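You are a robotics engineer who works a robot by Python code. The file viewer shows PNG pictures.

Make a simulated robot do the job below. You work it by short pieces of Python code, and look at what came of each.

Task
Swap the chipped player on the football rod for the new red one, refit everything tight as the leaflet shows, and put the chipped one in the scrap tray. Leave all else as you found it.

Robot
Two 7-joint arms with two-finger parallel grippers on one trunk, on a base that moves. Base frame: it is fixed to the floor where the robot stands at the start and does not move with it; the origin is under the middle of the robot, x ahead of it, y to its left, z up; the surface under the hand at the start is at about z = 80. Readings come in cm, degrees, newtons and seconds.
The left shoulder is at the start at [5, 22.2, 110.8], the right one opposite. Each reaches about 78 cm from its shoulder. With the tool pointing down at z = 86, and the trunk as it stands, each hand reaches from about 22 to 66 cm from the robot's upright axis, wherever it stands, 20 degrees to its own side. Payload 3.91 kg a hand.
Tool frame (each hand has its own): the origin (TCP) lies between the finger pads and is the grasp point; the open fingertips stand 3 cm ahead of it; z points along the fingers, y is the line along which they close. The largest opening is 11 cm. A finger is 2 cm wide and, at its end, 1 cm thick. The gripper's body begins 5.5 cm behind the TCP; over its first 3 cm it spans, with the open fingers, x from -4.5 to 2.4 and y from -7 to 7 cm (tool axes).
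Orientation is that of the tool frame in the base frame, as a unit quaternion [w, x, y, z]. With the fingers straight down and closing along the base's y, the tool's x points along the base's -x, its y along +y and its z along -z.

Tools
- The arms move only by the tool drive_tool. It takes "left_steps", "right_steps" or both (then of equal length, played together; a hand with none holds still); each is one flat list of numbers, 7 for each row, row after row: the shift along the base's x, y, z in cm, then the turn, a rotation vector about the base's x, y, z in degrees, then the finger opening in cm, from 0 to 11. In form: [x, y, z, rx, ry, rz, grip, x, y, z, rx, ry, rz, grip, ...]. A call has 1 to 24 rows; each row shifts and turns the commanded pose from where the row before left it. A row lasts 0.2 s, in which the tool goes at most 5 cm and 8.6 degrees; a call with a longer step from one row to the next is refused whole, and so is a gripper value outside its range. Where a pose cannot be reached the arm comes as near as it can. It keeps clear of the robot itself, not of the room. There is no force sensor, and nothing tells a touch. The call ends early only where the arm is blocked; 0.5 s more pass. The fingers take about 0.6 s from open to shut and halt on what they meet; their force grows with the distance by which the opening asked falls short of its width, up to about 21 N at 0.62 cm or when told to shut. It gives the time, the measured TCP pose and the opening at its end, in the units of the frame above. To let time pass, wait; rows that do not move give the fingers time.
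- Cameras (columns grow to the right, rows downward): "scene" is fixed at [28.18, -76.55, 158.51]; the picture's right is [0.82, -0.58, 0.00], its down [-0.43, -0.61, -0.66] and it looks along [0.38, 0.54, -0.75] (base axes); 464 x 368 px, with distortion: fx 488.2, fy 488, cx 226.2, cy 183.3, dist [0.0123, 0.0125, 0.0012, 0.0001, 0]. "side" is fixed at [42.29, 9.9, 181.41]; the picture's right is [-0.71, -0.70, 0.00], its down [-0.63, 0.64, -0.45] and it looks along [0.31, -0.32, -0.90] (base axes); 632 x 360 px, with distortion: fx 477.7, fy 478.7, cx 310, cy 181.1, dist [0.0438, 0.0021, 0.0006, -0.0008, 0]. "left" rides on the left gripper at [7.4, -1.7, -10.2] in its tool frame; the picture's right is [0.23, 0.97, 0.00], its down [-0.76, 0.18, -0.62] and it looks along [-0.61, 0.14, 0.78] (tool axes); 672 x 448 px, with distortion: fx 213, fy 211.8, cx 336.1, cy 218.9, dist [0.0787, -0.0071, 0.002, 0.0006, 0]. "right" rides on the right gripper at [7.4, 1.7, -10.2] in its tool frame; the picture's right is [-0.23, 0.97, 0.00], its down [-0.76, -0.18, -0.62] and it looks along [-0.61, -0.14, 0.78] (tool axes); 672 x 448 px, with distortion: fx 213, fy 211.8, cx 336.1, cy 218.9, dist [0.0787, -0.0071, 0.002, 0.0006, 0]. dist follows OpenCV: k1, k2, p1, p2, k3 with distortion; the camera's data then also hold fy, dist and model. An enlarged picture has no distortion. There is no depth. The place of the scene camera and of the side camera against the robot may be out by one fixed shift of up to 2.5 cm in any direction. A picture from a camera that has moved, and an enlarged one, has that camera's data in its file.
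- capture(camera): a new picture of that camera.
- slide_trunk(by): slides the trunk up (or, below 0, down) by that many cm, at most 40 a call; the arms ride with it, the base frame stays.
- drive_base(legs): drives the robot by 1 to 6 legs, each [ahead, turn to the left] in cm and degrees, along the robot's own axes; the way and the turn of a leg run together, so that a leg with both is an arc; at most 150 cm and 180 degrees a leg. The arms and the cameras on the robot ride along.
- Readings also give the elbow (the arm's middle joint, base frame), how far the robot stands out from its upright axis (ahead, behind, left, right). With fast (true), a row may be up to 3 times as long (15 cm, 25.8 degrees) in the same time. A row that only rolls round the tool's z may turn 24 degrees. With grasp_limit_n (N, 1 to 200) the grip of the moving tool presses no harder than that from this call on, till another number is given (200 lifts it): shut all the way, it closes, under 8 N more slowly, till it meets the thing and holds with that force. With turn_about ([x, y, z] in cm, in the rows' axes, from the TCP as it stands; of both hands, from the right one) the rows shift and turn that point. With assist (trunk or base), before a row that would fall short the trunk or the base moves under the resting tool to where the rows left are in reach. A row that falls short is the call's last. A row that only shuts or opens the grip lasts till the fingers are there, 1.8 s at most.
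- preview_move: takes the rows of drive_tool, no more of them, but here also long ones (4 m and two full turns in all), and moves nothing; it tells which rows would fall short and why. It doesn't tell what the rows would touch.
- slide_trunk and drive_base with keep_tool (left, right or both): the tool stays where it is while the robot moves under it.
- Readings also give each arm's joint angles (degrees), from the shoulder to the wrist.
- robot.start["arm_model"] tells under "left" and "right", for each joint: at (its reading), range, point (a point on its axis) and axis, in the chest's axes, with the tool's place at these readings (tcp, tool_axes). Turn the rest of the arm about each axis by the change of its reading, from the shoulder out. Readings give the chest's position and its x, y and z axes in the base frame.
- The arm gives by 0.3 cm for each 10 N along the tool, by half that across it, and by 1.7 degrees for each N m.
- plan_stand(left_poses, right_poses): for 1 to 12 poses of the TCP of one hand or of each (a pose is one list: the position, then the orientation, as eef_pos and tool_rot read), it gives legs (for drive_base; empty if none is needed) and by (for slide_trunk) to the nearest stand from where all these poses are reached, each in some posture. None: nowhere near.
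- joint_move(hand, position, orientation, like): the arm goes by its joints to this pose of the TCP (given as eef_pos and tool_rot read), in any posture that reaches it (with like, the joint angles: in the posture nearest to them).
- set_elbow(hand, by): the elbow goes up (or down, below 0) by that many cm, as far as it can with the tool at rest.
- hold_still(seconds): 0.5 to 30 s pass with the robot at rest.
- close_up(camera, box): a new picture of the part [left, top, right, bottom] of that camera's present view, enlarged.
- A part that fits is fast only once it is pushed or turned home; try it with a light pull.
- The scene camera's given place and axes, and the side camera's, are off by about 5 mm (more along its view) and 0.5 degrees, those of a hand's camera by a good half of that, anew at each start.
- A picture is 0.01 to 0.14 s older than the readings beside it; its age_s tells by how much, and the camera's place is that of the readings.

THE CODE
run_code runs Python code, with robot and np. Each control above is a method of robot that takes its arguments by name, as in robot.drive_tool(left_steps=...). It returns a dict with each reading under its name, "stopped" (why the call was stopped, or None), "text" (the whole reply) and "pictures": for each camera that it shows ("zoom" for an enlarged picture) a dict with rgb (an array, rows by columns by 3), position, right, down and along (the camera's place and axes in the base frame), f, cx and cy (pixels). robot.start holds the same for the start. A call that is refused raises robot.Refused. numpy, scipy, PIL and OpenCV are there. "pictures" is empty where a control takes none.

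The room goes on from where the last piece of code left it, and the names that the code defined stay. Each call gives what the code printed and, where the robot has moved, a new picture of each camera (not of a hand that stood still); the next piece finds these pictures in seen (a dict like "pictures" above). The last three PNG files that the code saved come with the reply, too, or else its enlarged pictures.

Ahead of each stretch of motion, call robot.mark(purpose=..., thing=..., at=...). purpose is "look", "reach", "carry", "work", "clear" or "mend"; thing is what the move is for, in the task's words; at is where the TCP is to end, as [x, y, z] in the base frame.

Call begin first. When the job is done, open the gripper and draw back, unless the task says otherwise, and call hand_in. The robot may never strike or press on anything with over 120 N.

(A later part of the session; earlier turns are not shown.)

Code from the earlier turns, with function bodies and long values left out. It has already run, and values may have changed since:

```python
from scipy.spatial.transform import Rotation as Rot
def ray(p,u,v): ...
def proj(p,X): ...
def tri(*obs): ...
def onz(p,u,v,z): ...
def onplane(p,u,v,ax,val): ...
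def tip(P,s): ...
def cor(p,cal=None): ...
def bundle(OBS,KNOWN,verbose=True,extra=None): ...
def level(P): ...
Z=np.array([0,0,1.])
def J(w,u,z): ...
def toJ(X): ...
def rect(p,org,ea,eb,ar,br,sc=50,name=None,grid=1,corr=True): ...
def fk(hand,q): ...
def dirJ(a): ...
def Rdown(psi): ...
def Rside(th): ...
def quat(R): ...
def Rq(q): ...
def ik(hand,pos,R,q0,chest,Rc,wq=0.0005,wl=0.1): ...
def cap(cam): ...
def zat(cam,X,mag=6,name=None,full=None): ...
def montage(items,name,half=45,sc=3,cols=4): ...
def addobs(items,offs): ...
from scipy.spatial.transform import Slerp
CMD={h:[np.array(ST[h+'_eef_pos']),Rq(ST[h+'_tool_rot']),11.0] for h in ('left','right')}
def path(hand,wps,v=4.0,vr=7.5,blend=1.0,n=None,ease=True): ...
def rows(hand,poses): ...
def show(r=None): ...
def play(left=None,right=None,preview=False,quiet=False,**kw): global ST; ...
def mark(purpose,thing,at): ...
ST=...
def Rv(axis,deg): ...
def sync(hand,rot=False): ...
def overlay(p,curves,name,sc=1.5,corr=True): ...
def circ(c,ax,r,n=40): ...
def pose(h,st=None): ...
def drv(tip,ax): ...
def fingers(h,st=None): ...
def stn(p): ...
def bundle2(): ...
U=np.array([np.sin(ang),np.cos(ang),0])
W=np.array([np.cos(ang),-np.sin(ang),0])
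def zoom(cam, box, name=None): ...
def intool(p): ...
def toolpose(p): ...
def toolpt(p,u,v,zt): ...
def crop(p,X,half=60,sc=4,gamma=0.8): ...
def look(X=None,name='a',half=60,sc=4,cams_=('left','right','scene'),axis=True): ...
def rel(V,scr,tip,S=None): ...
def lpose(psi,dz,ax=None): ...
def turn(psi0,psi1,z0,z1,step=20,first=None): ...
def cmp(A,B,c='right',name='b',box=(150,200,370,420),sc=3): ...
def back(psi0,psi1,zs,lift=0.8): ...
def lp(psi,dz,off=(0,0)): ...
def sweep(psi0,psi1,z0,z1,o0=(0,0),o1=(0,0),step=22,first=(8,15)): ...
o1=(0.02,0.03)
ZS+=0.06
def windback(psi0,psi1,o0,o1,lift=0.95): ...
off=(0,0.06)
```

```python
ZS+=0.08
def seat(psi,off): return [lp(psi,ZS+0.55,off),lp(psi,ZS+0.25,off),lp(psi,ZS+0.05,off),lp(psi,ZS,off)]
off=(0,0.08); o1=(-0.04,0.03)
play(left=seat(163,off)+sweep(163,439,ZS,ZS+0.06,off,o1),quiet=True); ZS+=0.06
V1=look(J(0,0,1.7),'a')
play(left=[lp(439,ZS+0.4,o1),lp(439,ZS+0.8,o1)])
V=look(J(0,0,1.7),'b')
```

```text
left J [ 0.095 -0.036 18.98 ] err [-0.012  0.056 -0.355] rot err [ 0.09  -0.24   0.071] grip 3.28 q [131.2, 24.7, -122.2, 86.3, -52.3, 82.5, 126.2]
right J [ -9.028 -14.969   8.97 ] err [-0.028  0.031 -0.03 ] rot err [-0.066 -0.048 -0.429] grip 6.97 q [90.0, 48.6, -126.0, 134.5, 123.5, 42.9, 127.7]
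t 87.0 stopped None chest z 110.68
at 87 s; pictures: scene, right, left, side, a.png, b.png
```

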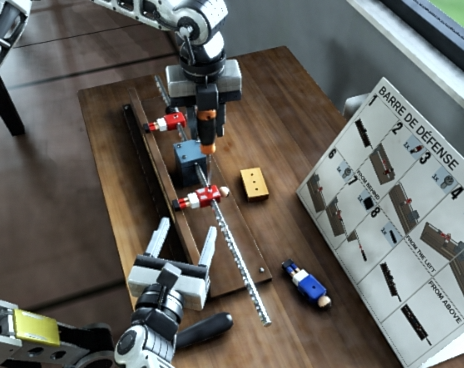

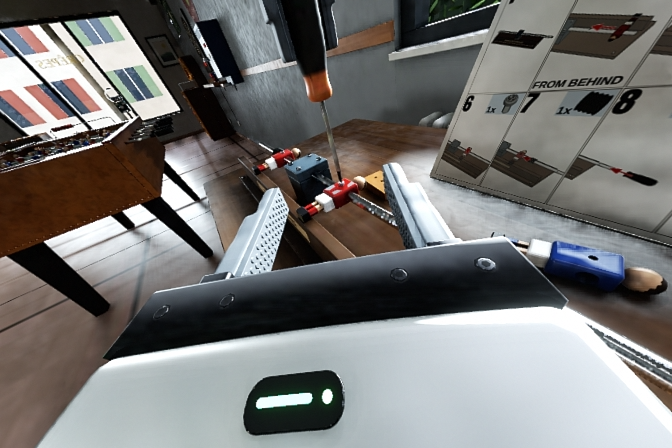

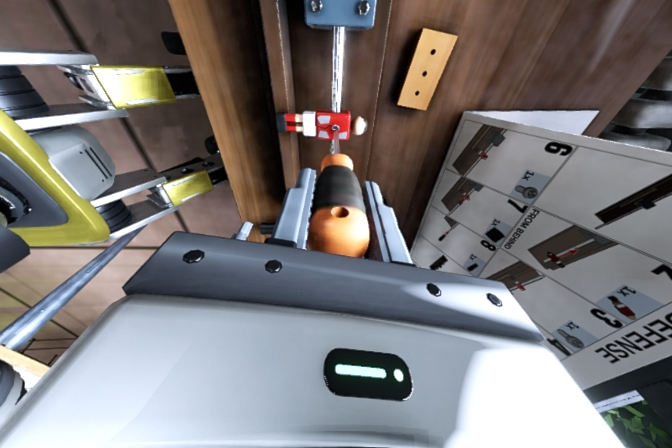

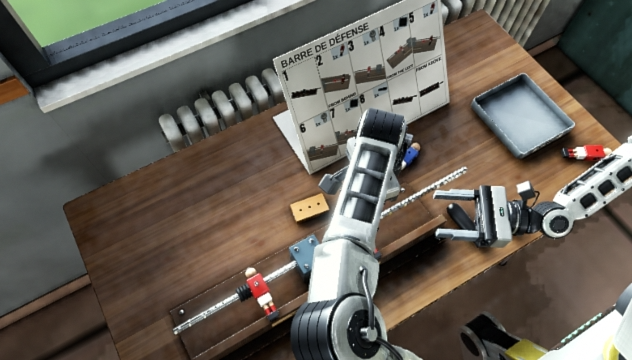

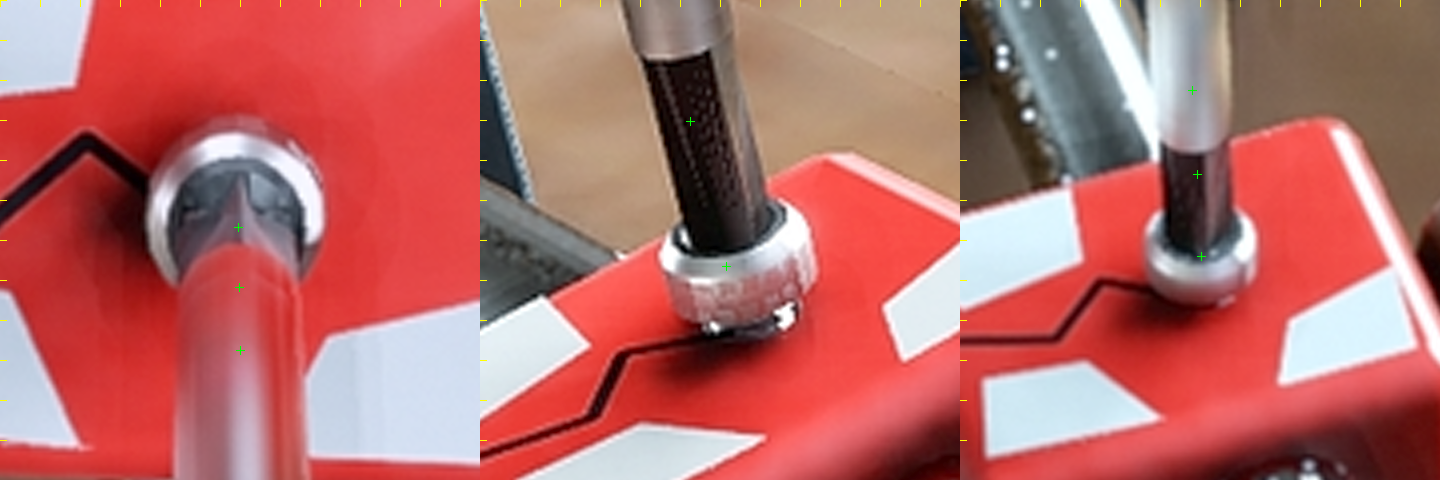

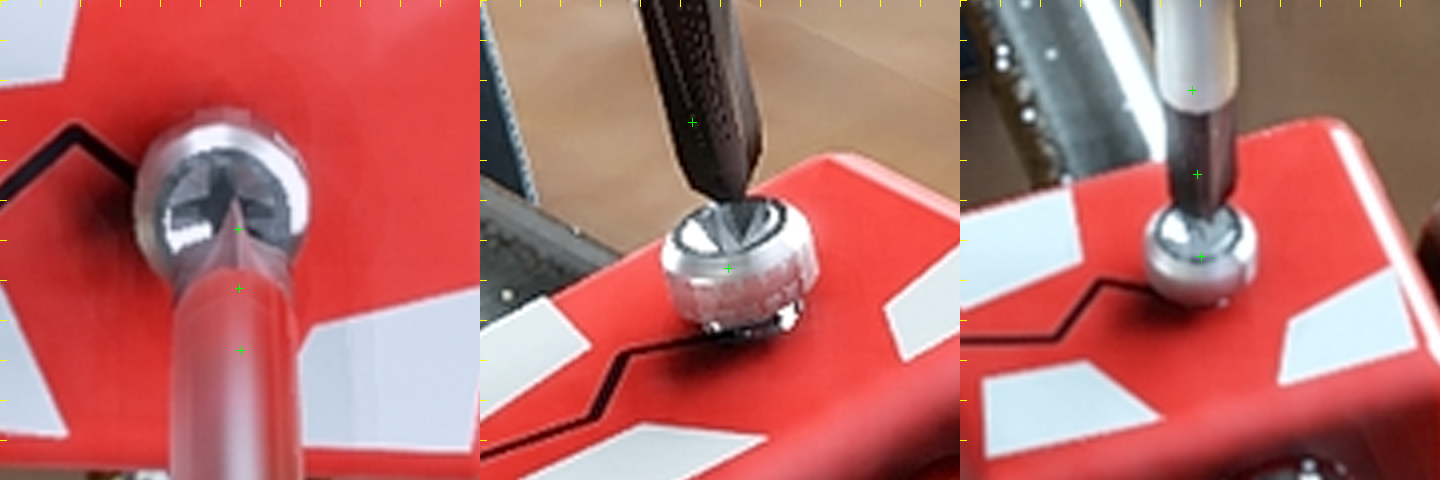

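```python
def rows(hand,poses):
    p,R,g=CMD[hand]; out=[]
    for p2,R2_,g2 in poses:
        out.append(list(np.round(p2,2)-np.round(p,2))+list(np.degrees(Rot.from_matrix(R2_@R.T).as_rotvec()))+[float(np.clip(g2,0,11))]); p,R=p2,R2_
    return [[round(float(x),4) for x in r] for r in out]
ZS+=0.08
off=(0,0.08)
play(left=windback(439,163,o1,off,0.9))
V=look(J(0,0,1.7))
```

```text
left J [ 0.018  0.057 19.21 ] err [-0.017  0.12  -0.205] rot err [-0.233 -0.225  0.374] grip 3.34 q [108.6, 30.4, -88.4, 86.5, -74.4, 101.6, -140.0]
right J [ -9.028 -14.969   8.95 ] err [-0.028  0.031 -0.05 ] rot err [-0.066 -0.048 -0.278] grip 6.97 q [90.0, 48.6, -126.0, 134.5, 123.5, 42.9, 127.7]
t 90.4 stopped None chest z 110.67
at 90 s; pictures: scene, left, side, a.png
```

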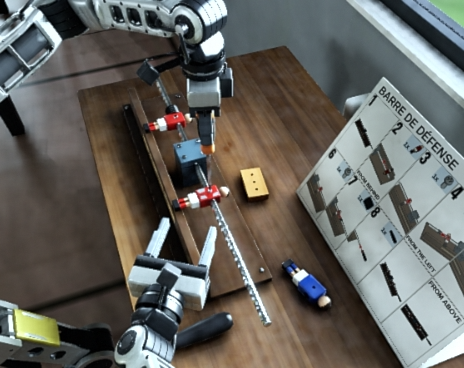

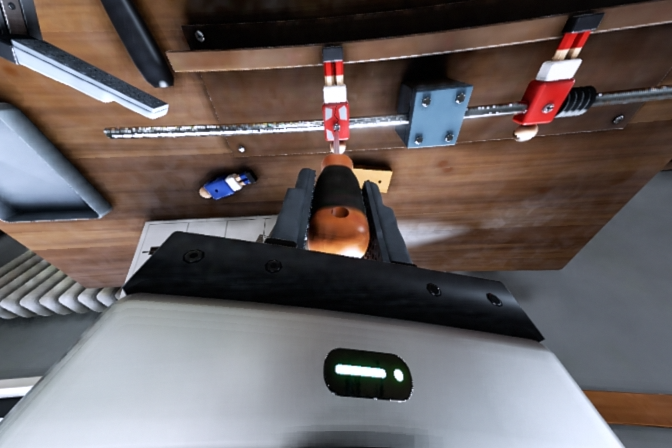

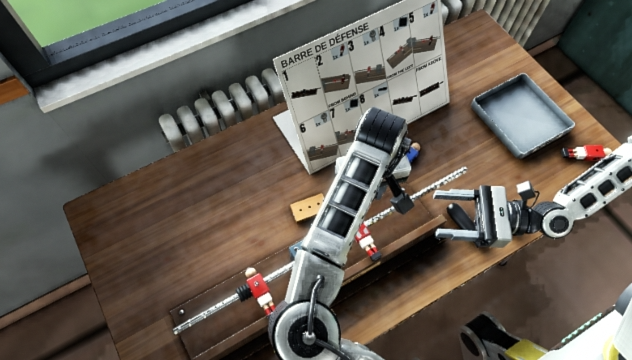

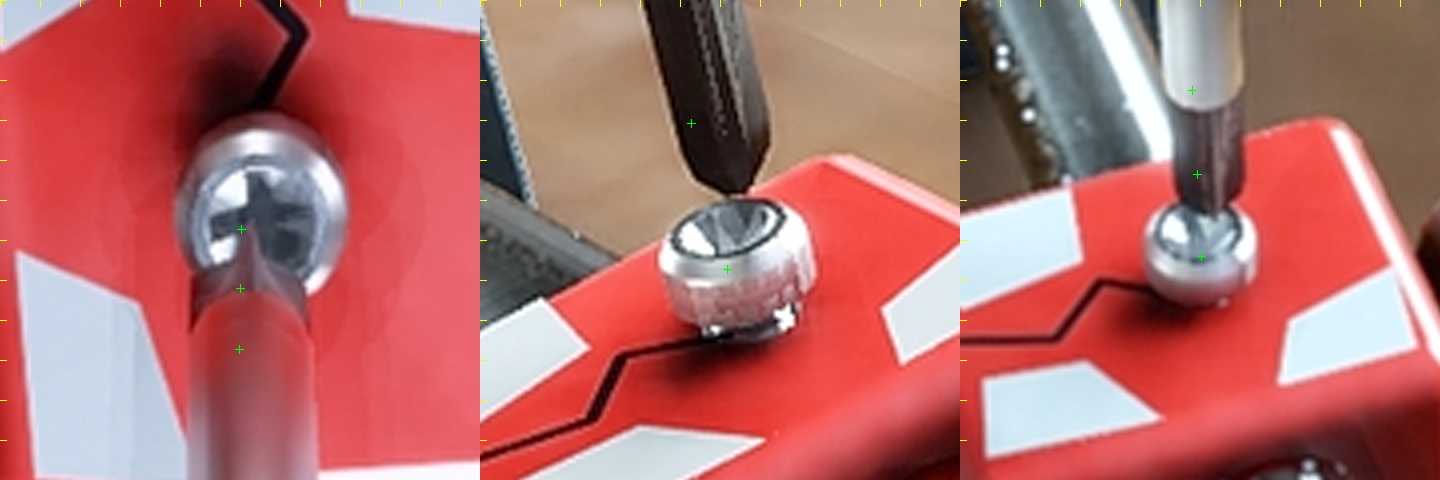

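```python
off=(-0.05,0.11); o1=(-0.06,0.03)
play(left=seat(169,off)+sweep(169,439,ZS,ZS+0.06,off,o1),quiet=True); ZS+=0.06
V1=look(J(0,0,1.7),'a')
play(left=[lp(439,ZS+0.4,o1),lp(439,ZS+0.8,o1)])
V=look(J(0,0,1.7),'b')
z=zoom('left',[250,100,420,290],'c')
```

```text
left J [-0.081 -0.114 19.18 ] err [-0.168 -0.022 -0.295] rot err [0.162 0.006 0.071] grip 3.34 q [129.5, 25.5, -119.5, 86.2, -54.3, 84.1, 127.2]
right J [ -9.038 -14.972   8.96 ] err [-0.038  0.028 -0.04 ] rot err [-0.    -0.    -0.202] grip 6.97 q [89.8, 48.6, -126.0, 134.4, 123.3, 43.0, 127.8]
t 95.1 stopped None chest z 110.78
at 95 s; pictures: scene, left, side, a.png, b.png, c.png
```

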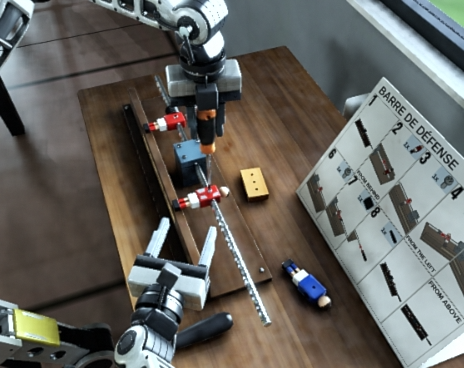

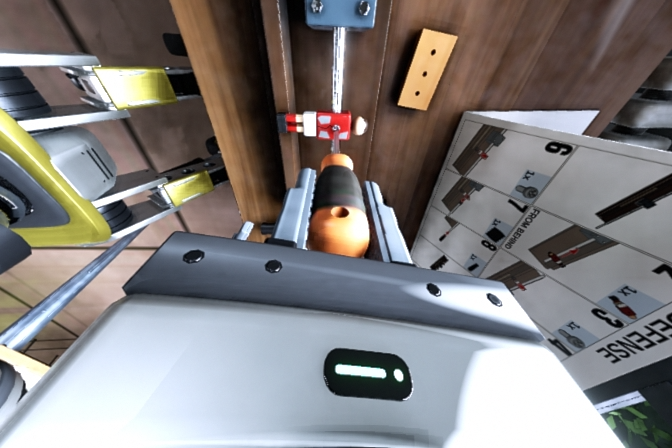

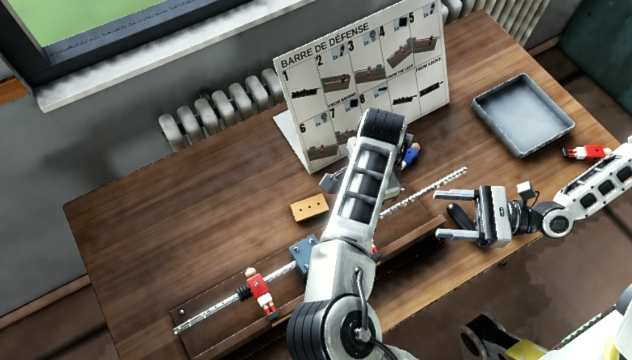

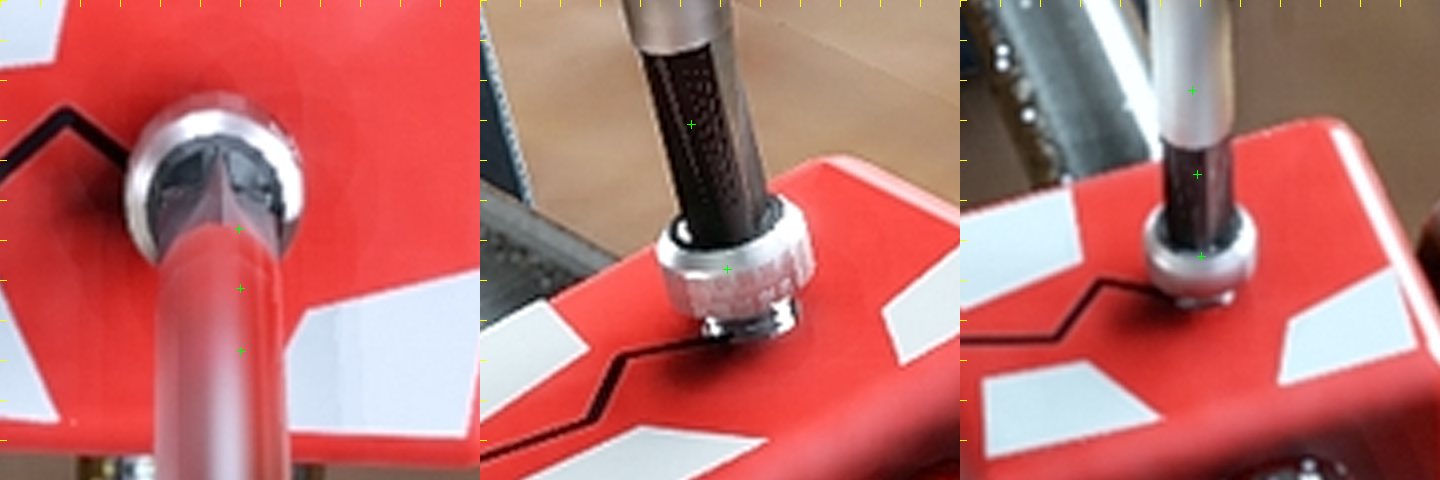

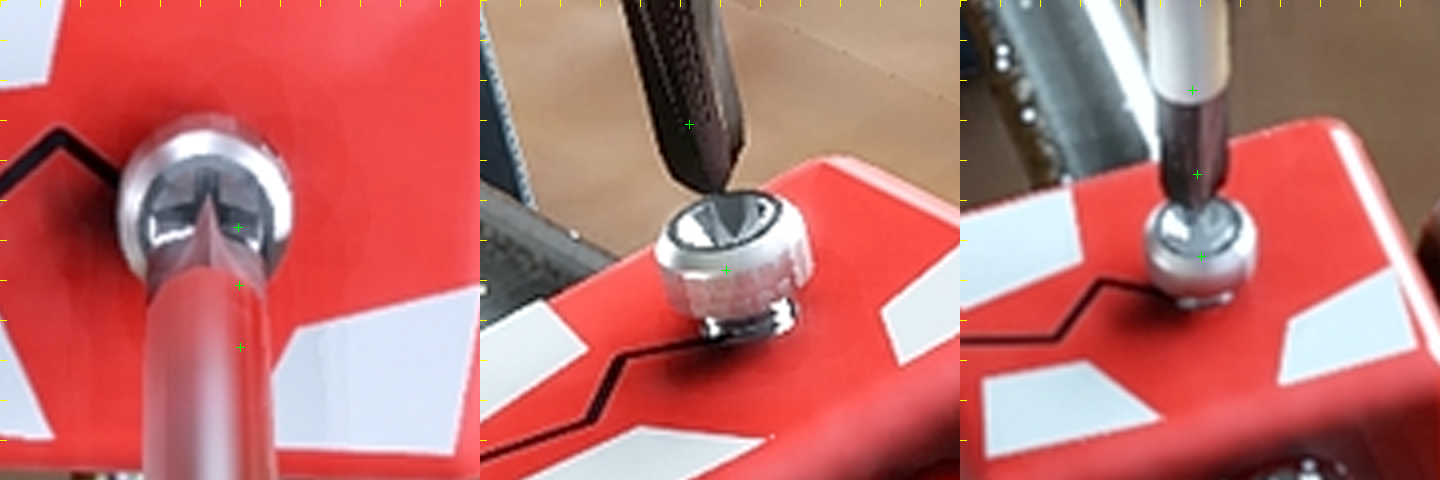

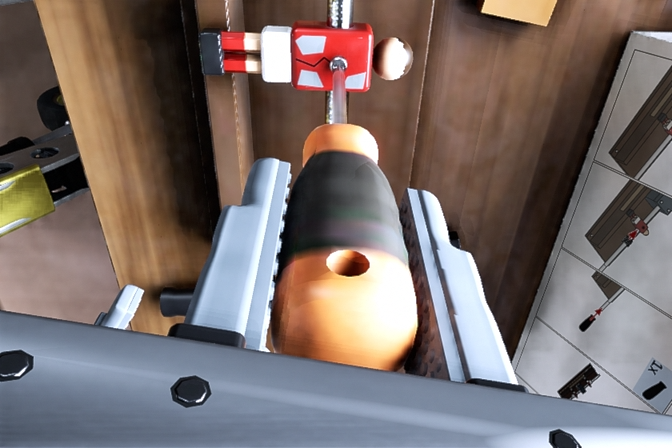

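```python
ZS+=0.06
off=(-0.03,0.11)
play(left=windback(439,167,o1,off,0.9))
V=look(J(0,0,1.9))
```

```text
left J [-0.095  0.13  19.3  ] err [-0.096  0.168 -0.235] rot err [-0.229 -0.004  0.182] grip 3.34 q [109.0, 30.5, -88.8, 86.4, -74.1, 101.5, -136.3]
right J [ -9.028 -14.969   8.93 ] err [-0.028  0.031 -0.07 ] rot err [-0.    -0.    -0.354] grip 6.97 q [89.7, 48.6, -126.0, 134.3, 123.2, 43.0, 127.8]
t 98.4 stopped None chest z 110.79
at 98 s; pictures: scene, right, left, side, a.png
```

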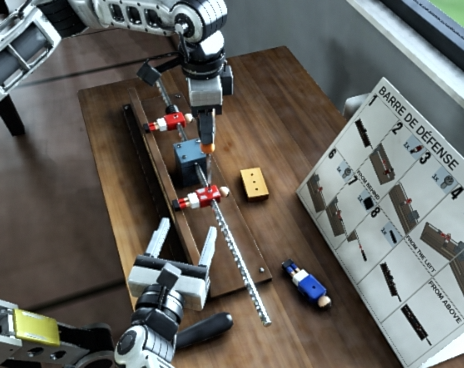

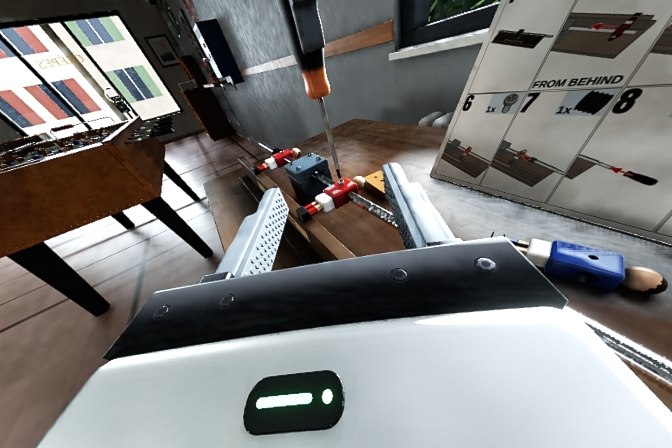

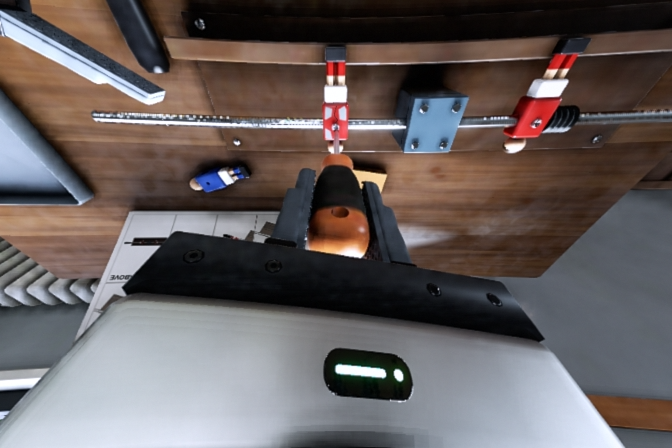

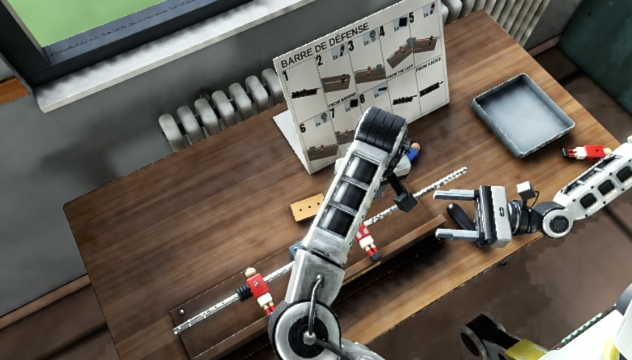

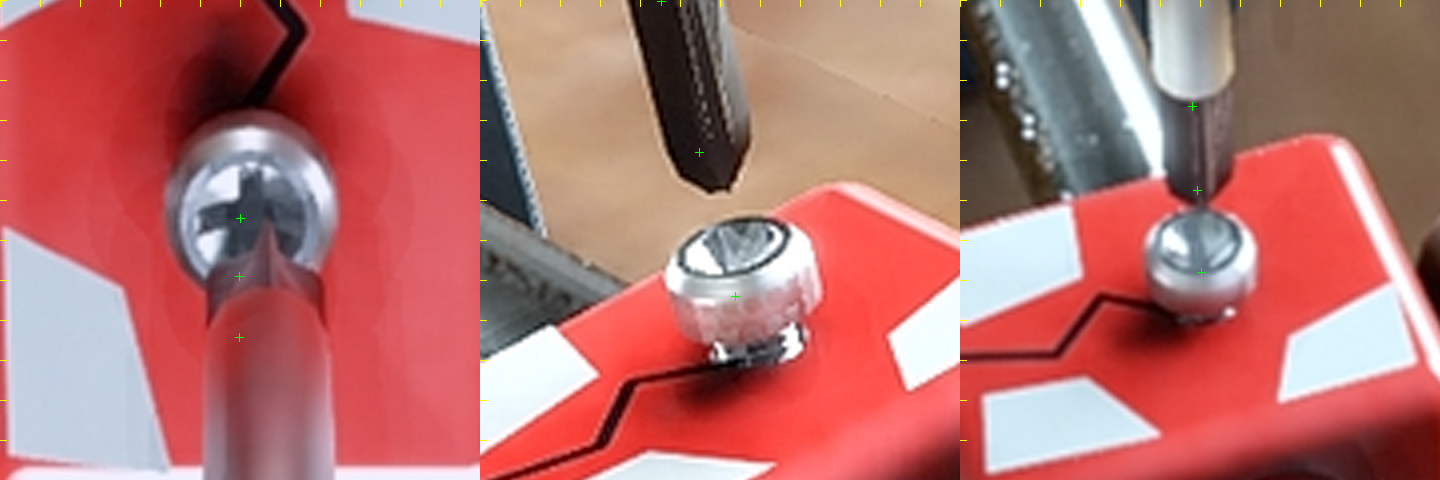

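```python
off=(-0.02,0.04); o1=(-0.04,0.03)
play(left=seat(167,off)+sweep(167,439,ZS,ZS+0.06,off,o1),quiet=True); ZS+=0.06
V1=look(J(0,0,1.9),'a')
play(left=[lp(439,ZS+0.4,o1),lp(439,ZS+0.8,o1)])
V=look(J(0,0,1.9),'b')
```

```text
left J [ 0.007 -0.132 19.41 ] err [-0.1   -0.04  -0.185] rot err [-0.006  0.162  0.326] grip 3.34 q [128.9, 25.8, -118.6, 85.9, -54.7, 84.7, 127.5]
right J [ -9.028 -14.969   8.96 ] err [-0.028  0.031 -0.04 ] rot err [-0.066 -0.048 -0.278] grip 6.97 q [89.7, 48.6, -126.0, 134.3, 123.2, 43.0, 127.8]
t 103.3 stopped None chest z 110.83
at 103 s; pictures: scene, right, left, side, a.png, b.png
```

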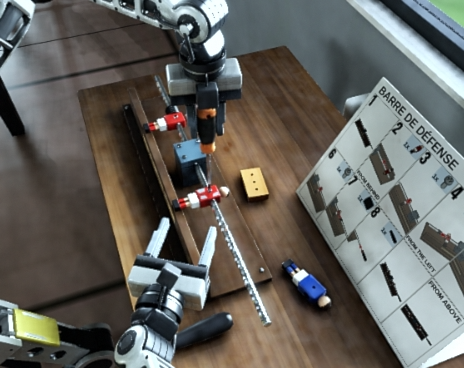

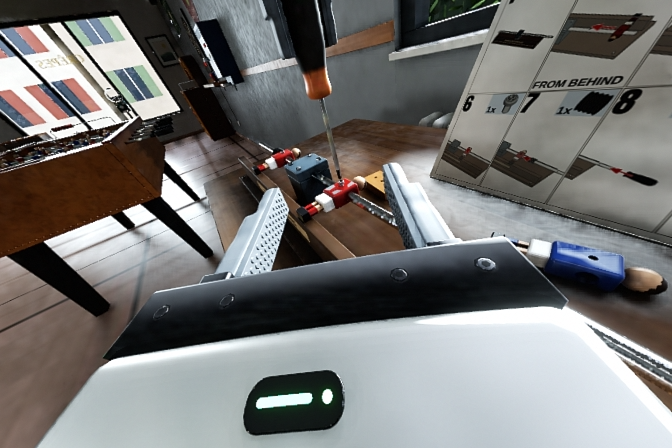

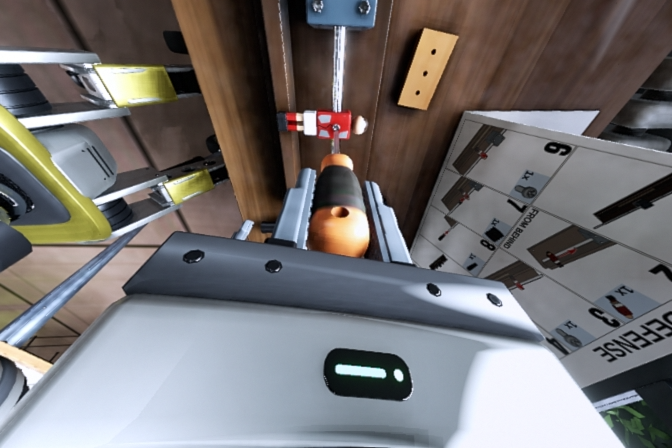

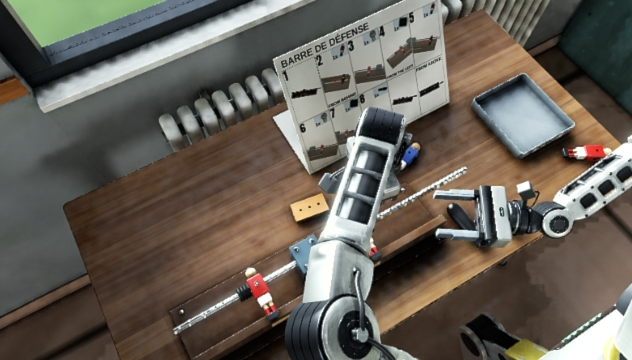

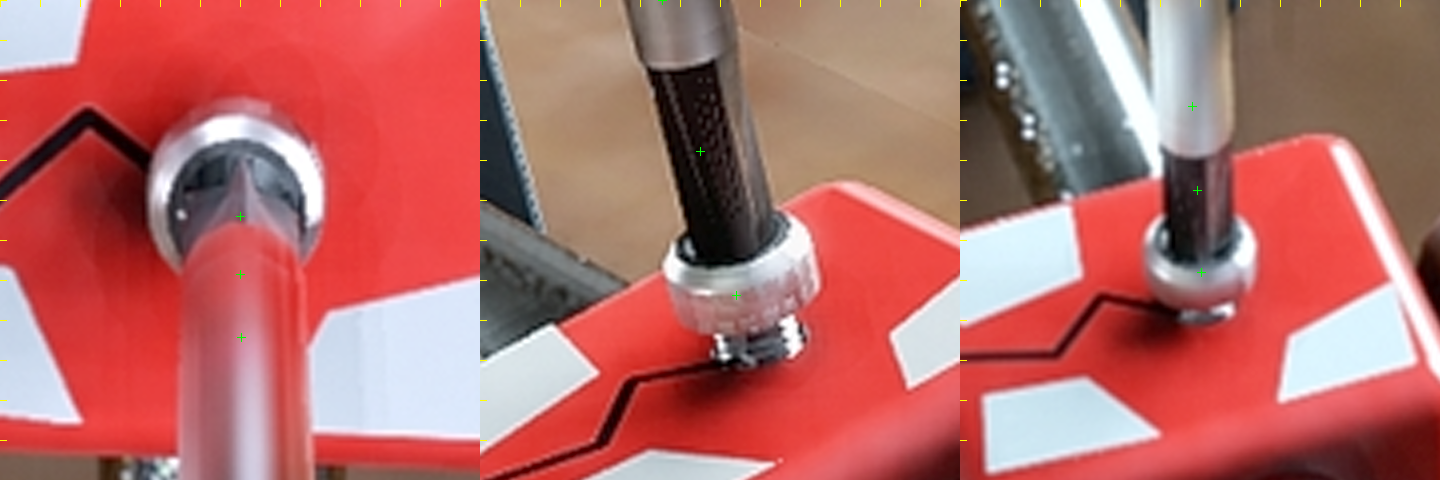

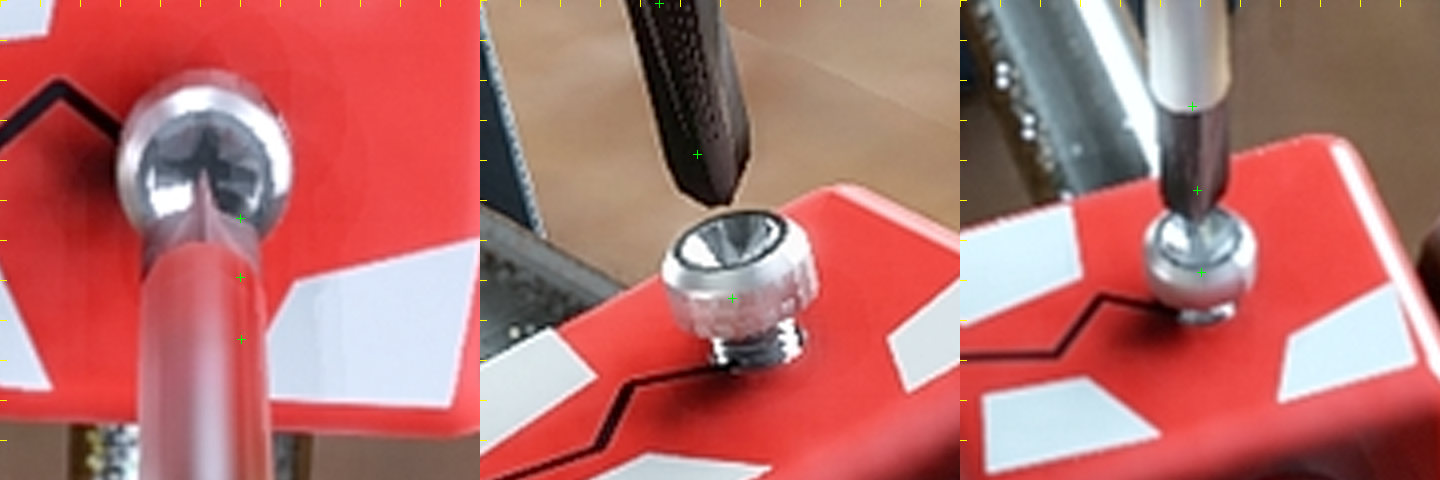

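```python
off=(-0.02,0.05)
play(left=windback(439,167,o1,off,0.9))
V=look(J(0,0,1.9))
```

```text
left J [-0.07  -0.039 19.29 ] err [-0.081  0.058 -0.305] rot err [-0.11  -0.231  0.043] grip 3.34 q [108.5, 30.4, -87.8, 86.6, -74.6, 102.1, -135.8]
right J [ -9.028 -14.969   8.96 ] err [-0.028  0.031 -0.04 ] rot err [-0.179 -0.03  -0.173] grip 6.97 q [90.0, 48.7, -126.0, 134.5, 123.5, 42.9, 127.7]
t 106.5 stopped None chest z 110.73
at 107 s; pictures: scene, right, left, side, a.png
```

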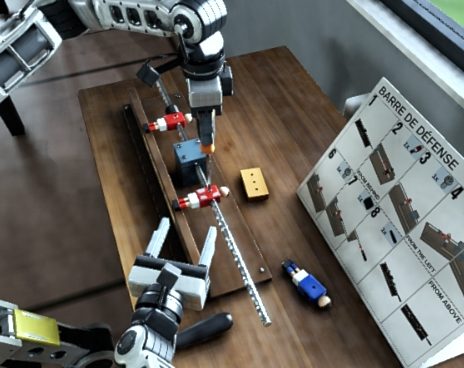

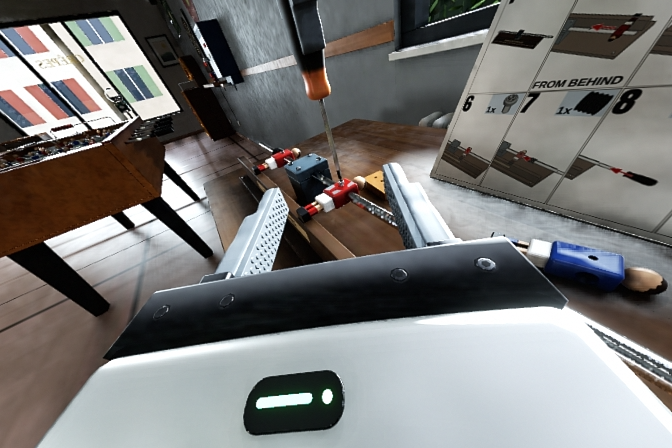

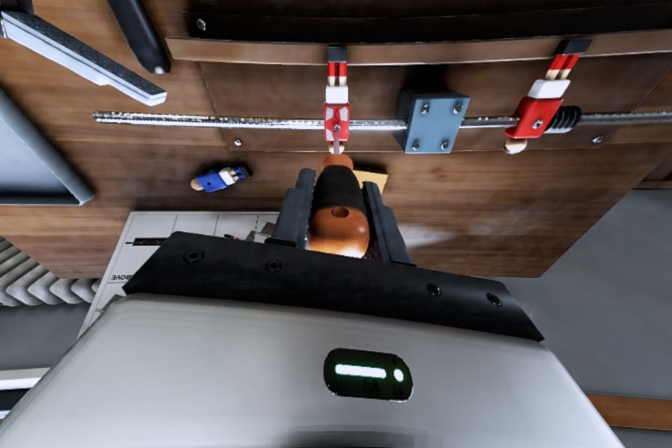

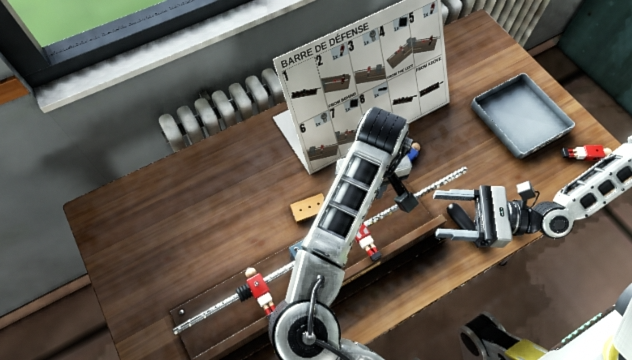

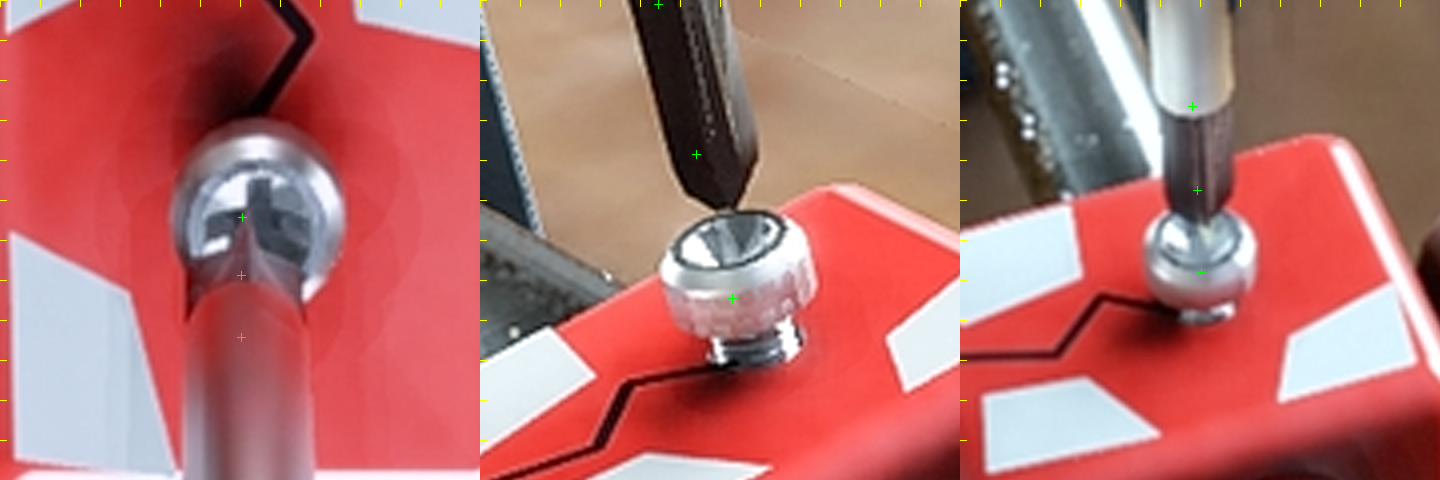

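```python
off=(-0.01,0.10); o1=(-0.04,0.05)
play(left=seat(166,off)+sweep(166,439,ZS,ZS+0.06,off,o1),quiet=True); ZS+=0.06
V1=look(J(0,0,1.9),'a')
play(left=[lp(439,ZS+0.4,o1),lp(439,ZS+0.8,o1)])
V=look(J(0,0,1.9),'b')
```

```text
left J [ 0.116 -0.113 19.44 ] err [ 0.008 -0.041 -0.215] rot err [ 0.156  0.168 -0.087] grip 3.34 q [127.9, 26.2, -116.8, 85.9, -56.0, 85.9, 128.1]
right J [ -9.028 -14.969   8.96 ] err [-0.028  0.031 -0.04 ] rot err [-0.113  0.018 -0.249] grip 6.97 q [89.8, 48.6, -126.0, 134.4, 123.3, 43.0, 127.8]
t 111.3 stopped None chest z 110.79
at 111 s; pictures: scene, right, left, side, a.png, b.png
```

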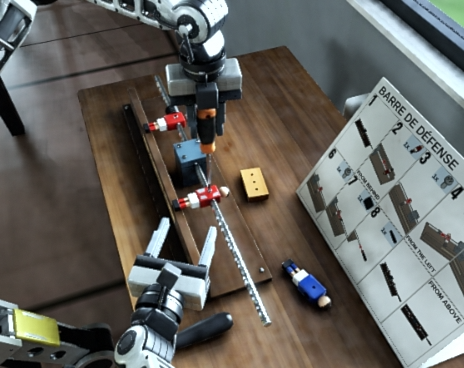

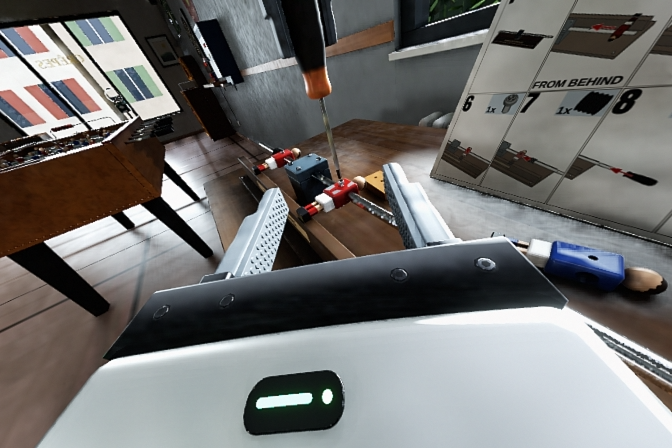

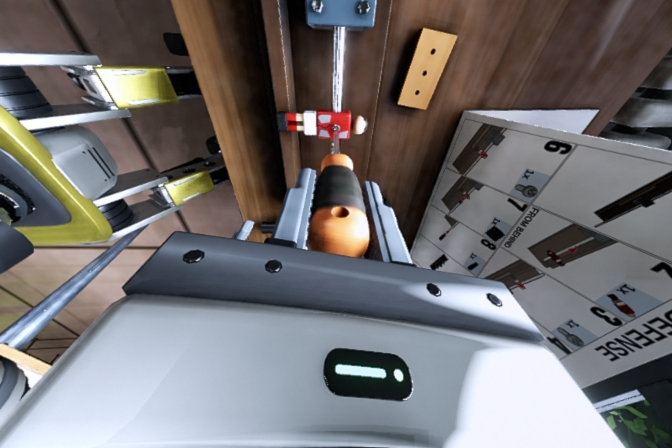

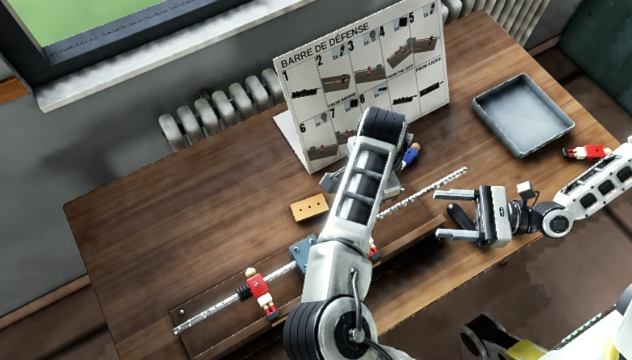

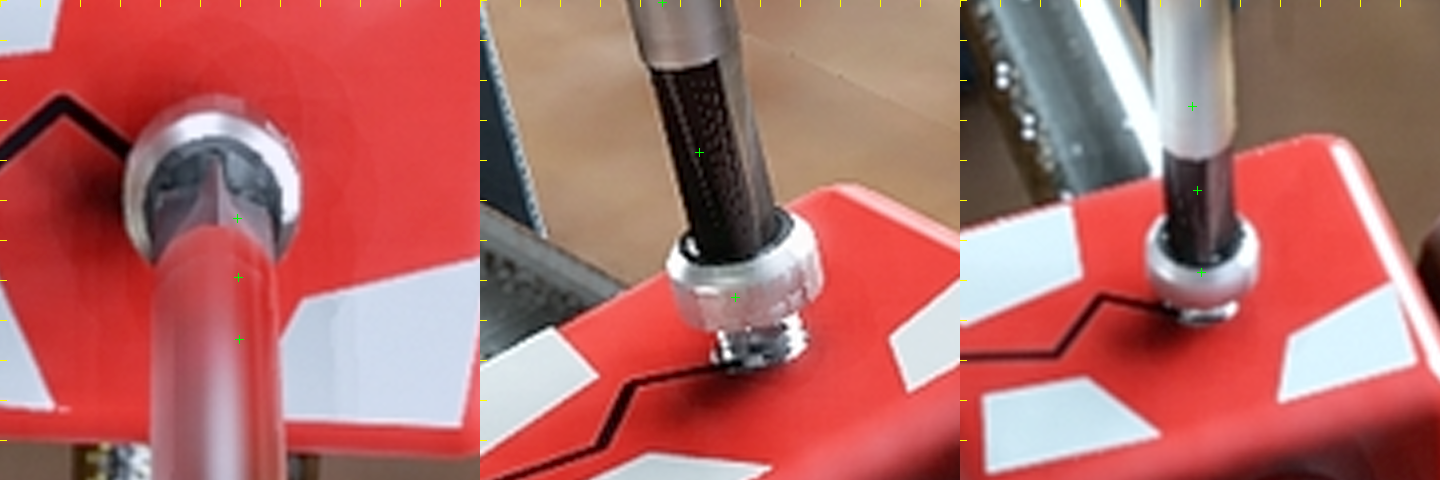

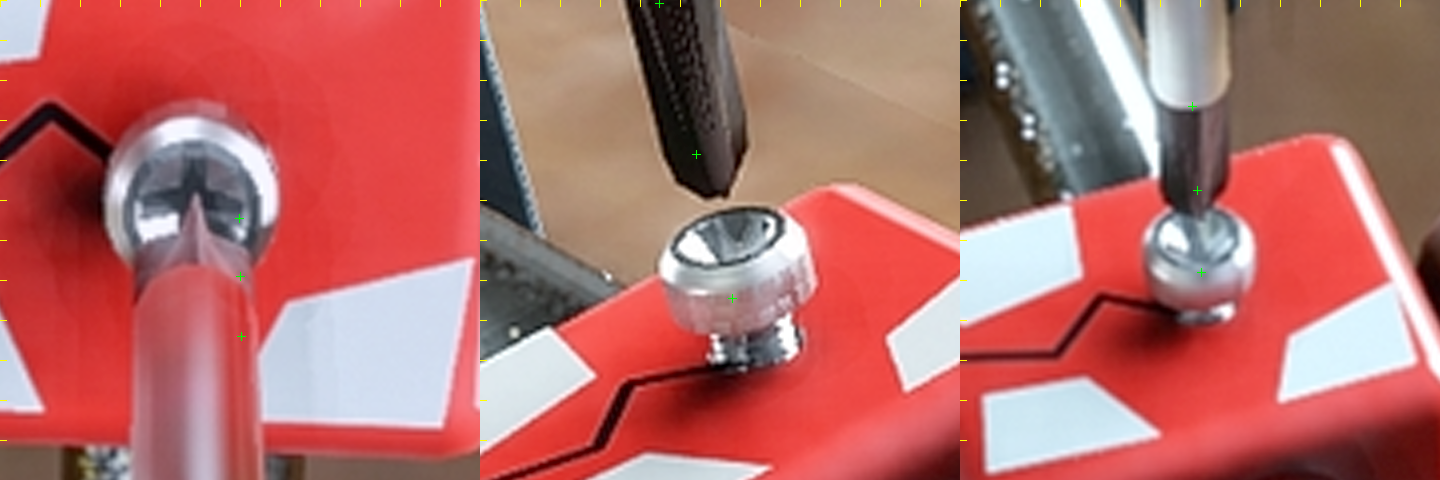

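```python
VFREE=V
LW=J(-10,19,23)
mark('reach','chipped player',J(-2.05,0,2.2))
p,R,g=CMD['left']
pl=path('left',[(p+3*Z,R,0,2),(LW,R,0,3.2)])
pr=[tuple(CMD['right'])]*2+path('right',[(J(-7,-8,10),Slerp([0,1],Rot.from_matrix([Rside(57),Rdown(180)]))(0.65).as_matrix(),6),(J(-2.05,0,8),Rdown(180),5.4),(J(-2.05,0,6),Rdown(180),5.4,2)])
pr+=[pr[-1]]
play(left=pl,right=pr,preview=True)
for i in range(0,len(pr),2): print(i,toJ(pr[i][0]).round(1),toJ(pl[min(i,len(pl)-1)][0]).round(1))
```

```text
24 rows: every row is in reach
0 [ -9. -15.   9.] [ 0.1 -0.1 20.5]
2 [ -8.9 -14.7   9. ] [-1.1  2.1 22.7]
4 [ -8.6 -13.6   9.2] [-3.8  7.3 22.8]
6 [ -8.3 -12.4   9.4] [-6.6 12.6 22.9]
8 [ -7.9 -11.3   9.5] [-9.4 17.8 23. ]
10 [ -7.6 -10.2   9.7] [-10.  19.  23.]
12 [-7.3 -9.   9.9] [-10.  19.  23.]
14 [-6.8 -7.8  9.9] [-10.  19.  23.]
16 [-5.4 -5.4  9.3] [-10.  19.  23.]
18 [-3.9 -3.   8.7] [-10.  19.  23.]
20 [-2.4 -0.6  8.1] [-10.  19.  23.]
22 [-2. -0.  6.] [-10.  19.  23.]
at 111 s; pictures: scene, side
```

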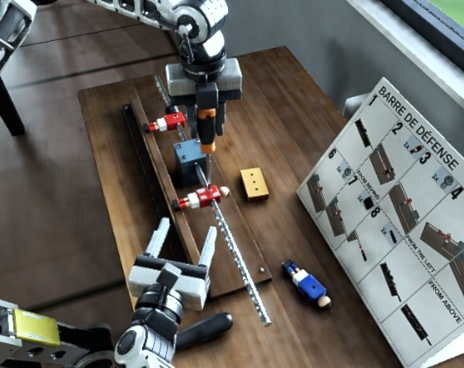

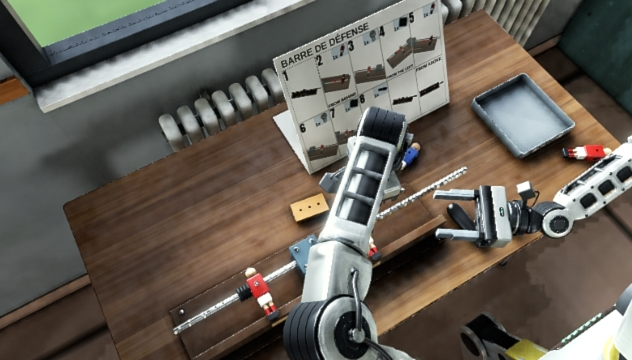

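```python
play(left=pl,right=pr)
PA=zoom('right',[250,90,430,270],'a'); rect(PA,J(0,0,1.2),U,W,(5,-5),(5,-9),60,'b');
```

```text
left J [-10.142  19.112  22.64 ] err [-0.142  0.112 -0.36 ] rot err [ 0.156  0.168 -0.087] grip 3.34 q [145.7, 63.5, -122.6, 106.2, -63.2, 101.8, 116.3]
right J [-2.12 -0.    6.12] err [-0.07 -0.    0.12] rot err [-0.242  0.084 -0.114] grip 5.49 q [100.4, -13.7, -102.6, 58.1, 106.7, -83.0, 70.9]
t 116.3 stopped None chest z 110.86
at 116 s; pictures: scene, right, left, side, a.png, b.png
```

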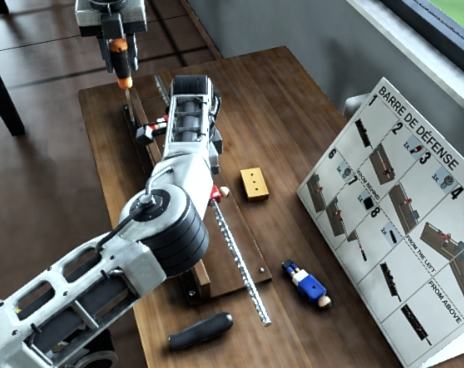

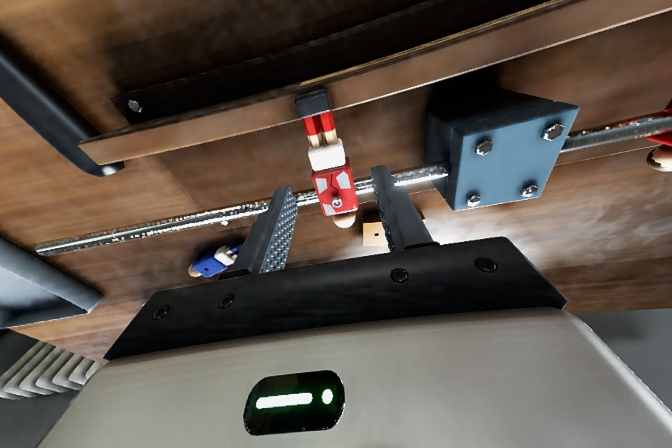

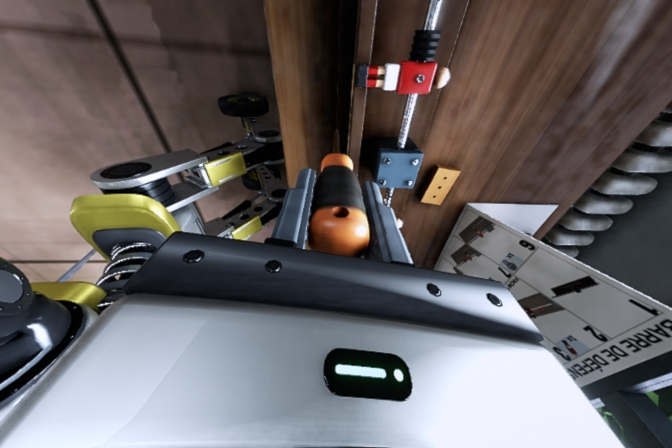

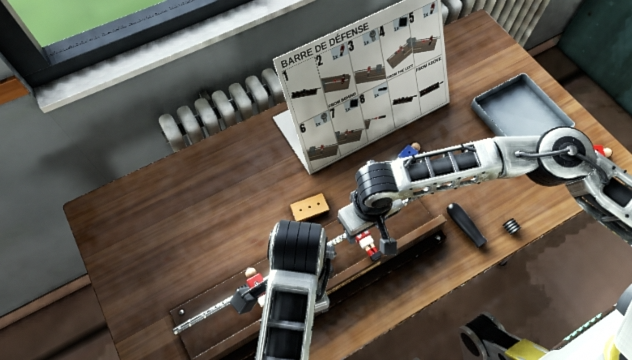

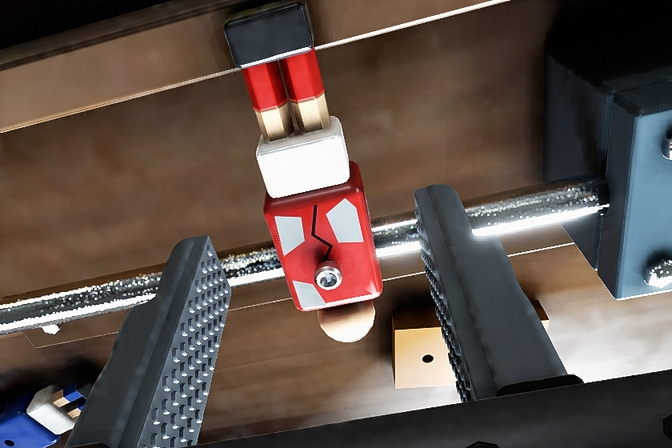

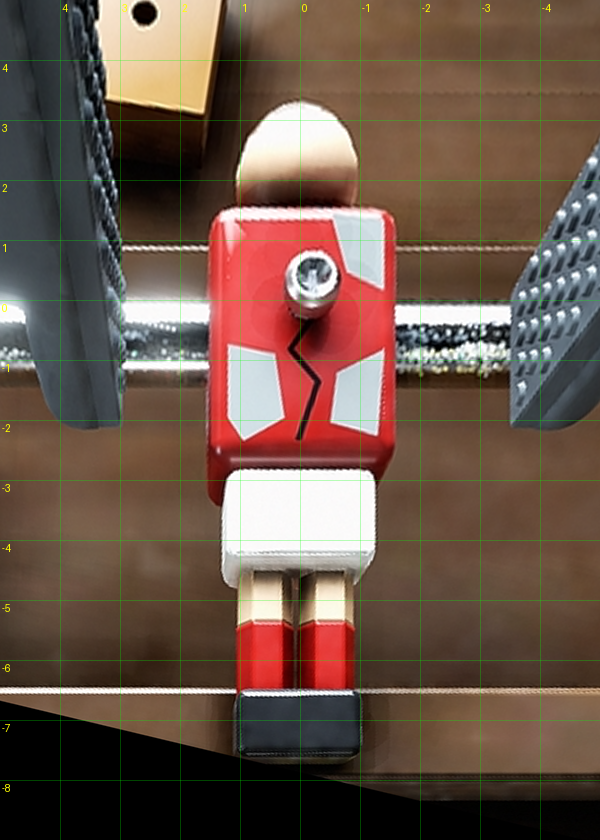

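```python
pr=path('right',[(J(-2.05,0,2.15),Rdown(180),4.4,1.6)]); pr+=[pr[-1],(pr[-1][0],pr[-1][1],0.0)]
play(right=pr)
PREF=zoom('right',[250,90,430,270],'a'); PREF6=zoom('right',[280,185,392,260],'b'); PREFst=ST
PREFC=zat('scene',J(0,0,1.2)); PREFS=zat('side',J(0,0,1.2))
```

```text
left J [-10.142  19.112  22.64 ] err [-0.142  0.112 -0.36 ] rot err [ 0.156  0.168 -0.087] grip 3.34 q [145.5, 63.6, -122.7, 106.4, -63.3, 101.6, 116.4]
right J [-1.967  0.124  2.13 ] err [ 0.083  0.124 -0.02 ] rot err [ 0.     0.    -0.114] grip 3.14 q [96.5, -14.3, -105.7, 57.9, 104.8, -78.8, 71.2]
t 118.2 stopped None chest z 111.07
at 118 s; pictures: scene, right, side, a.png, b.png
```

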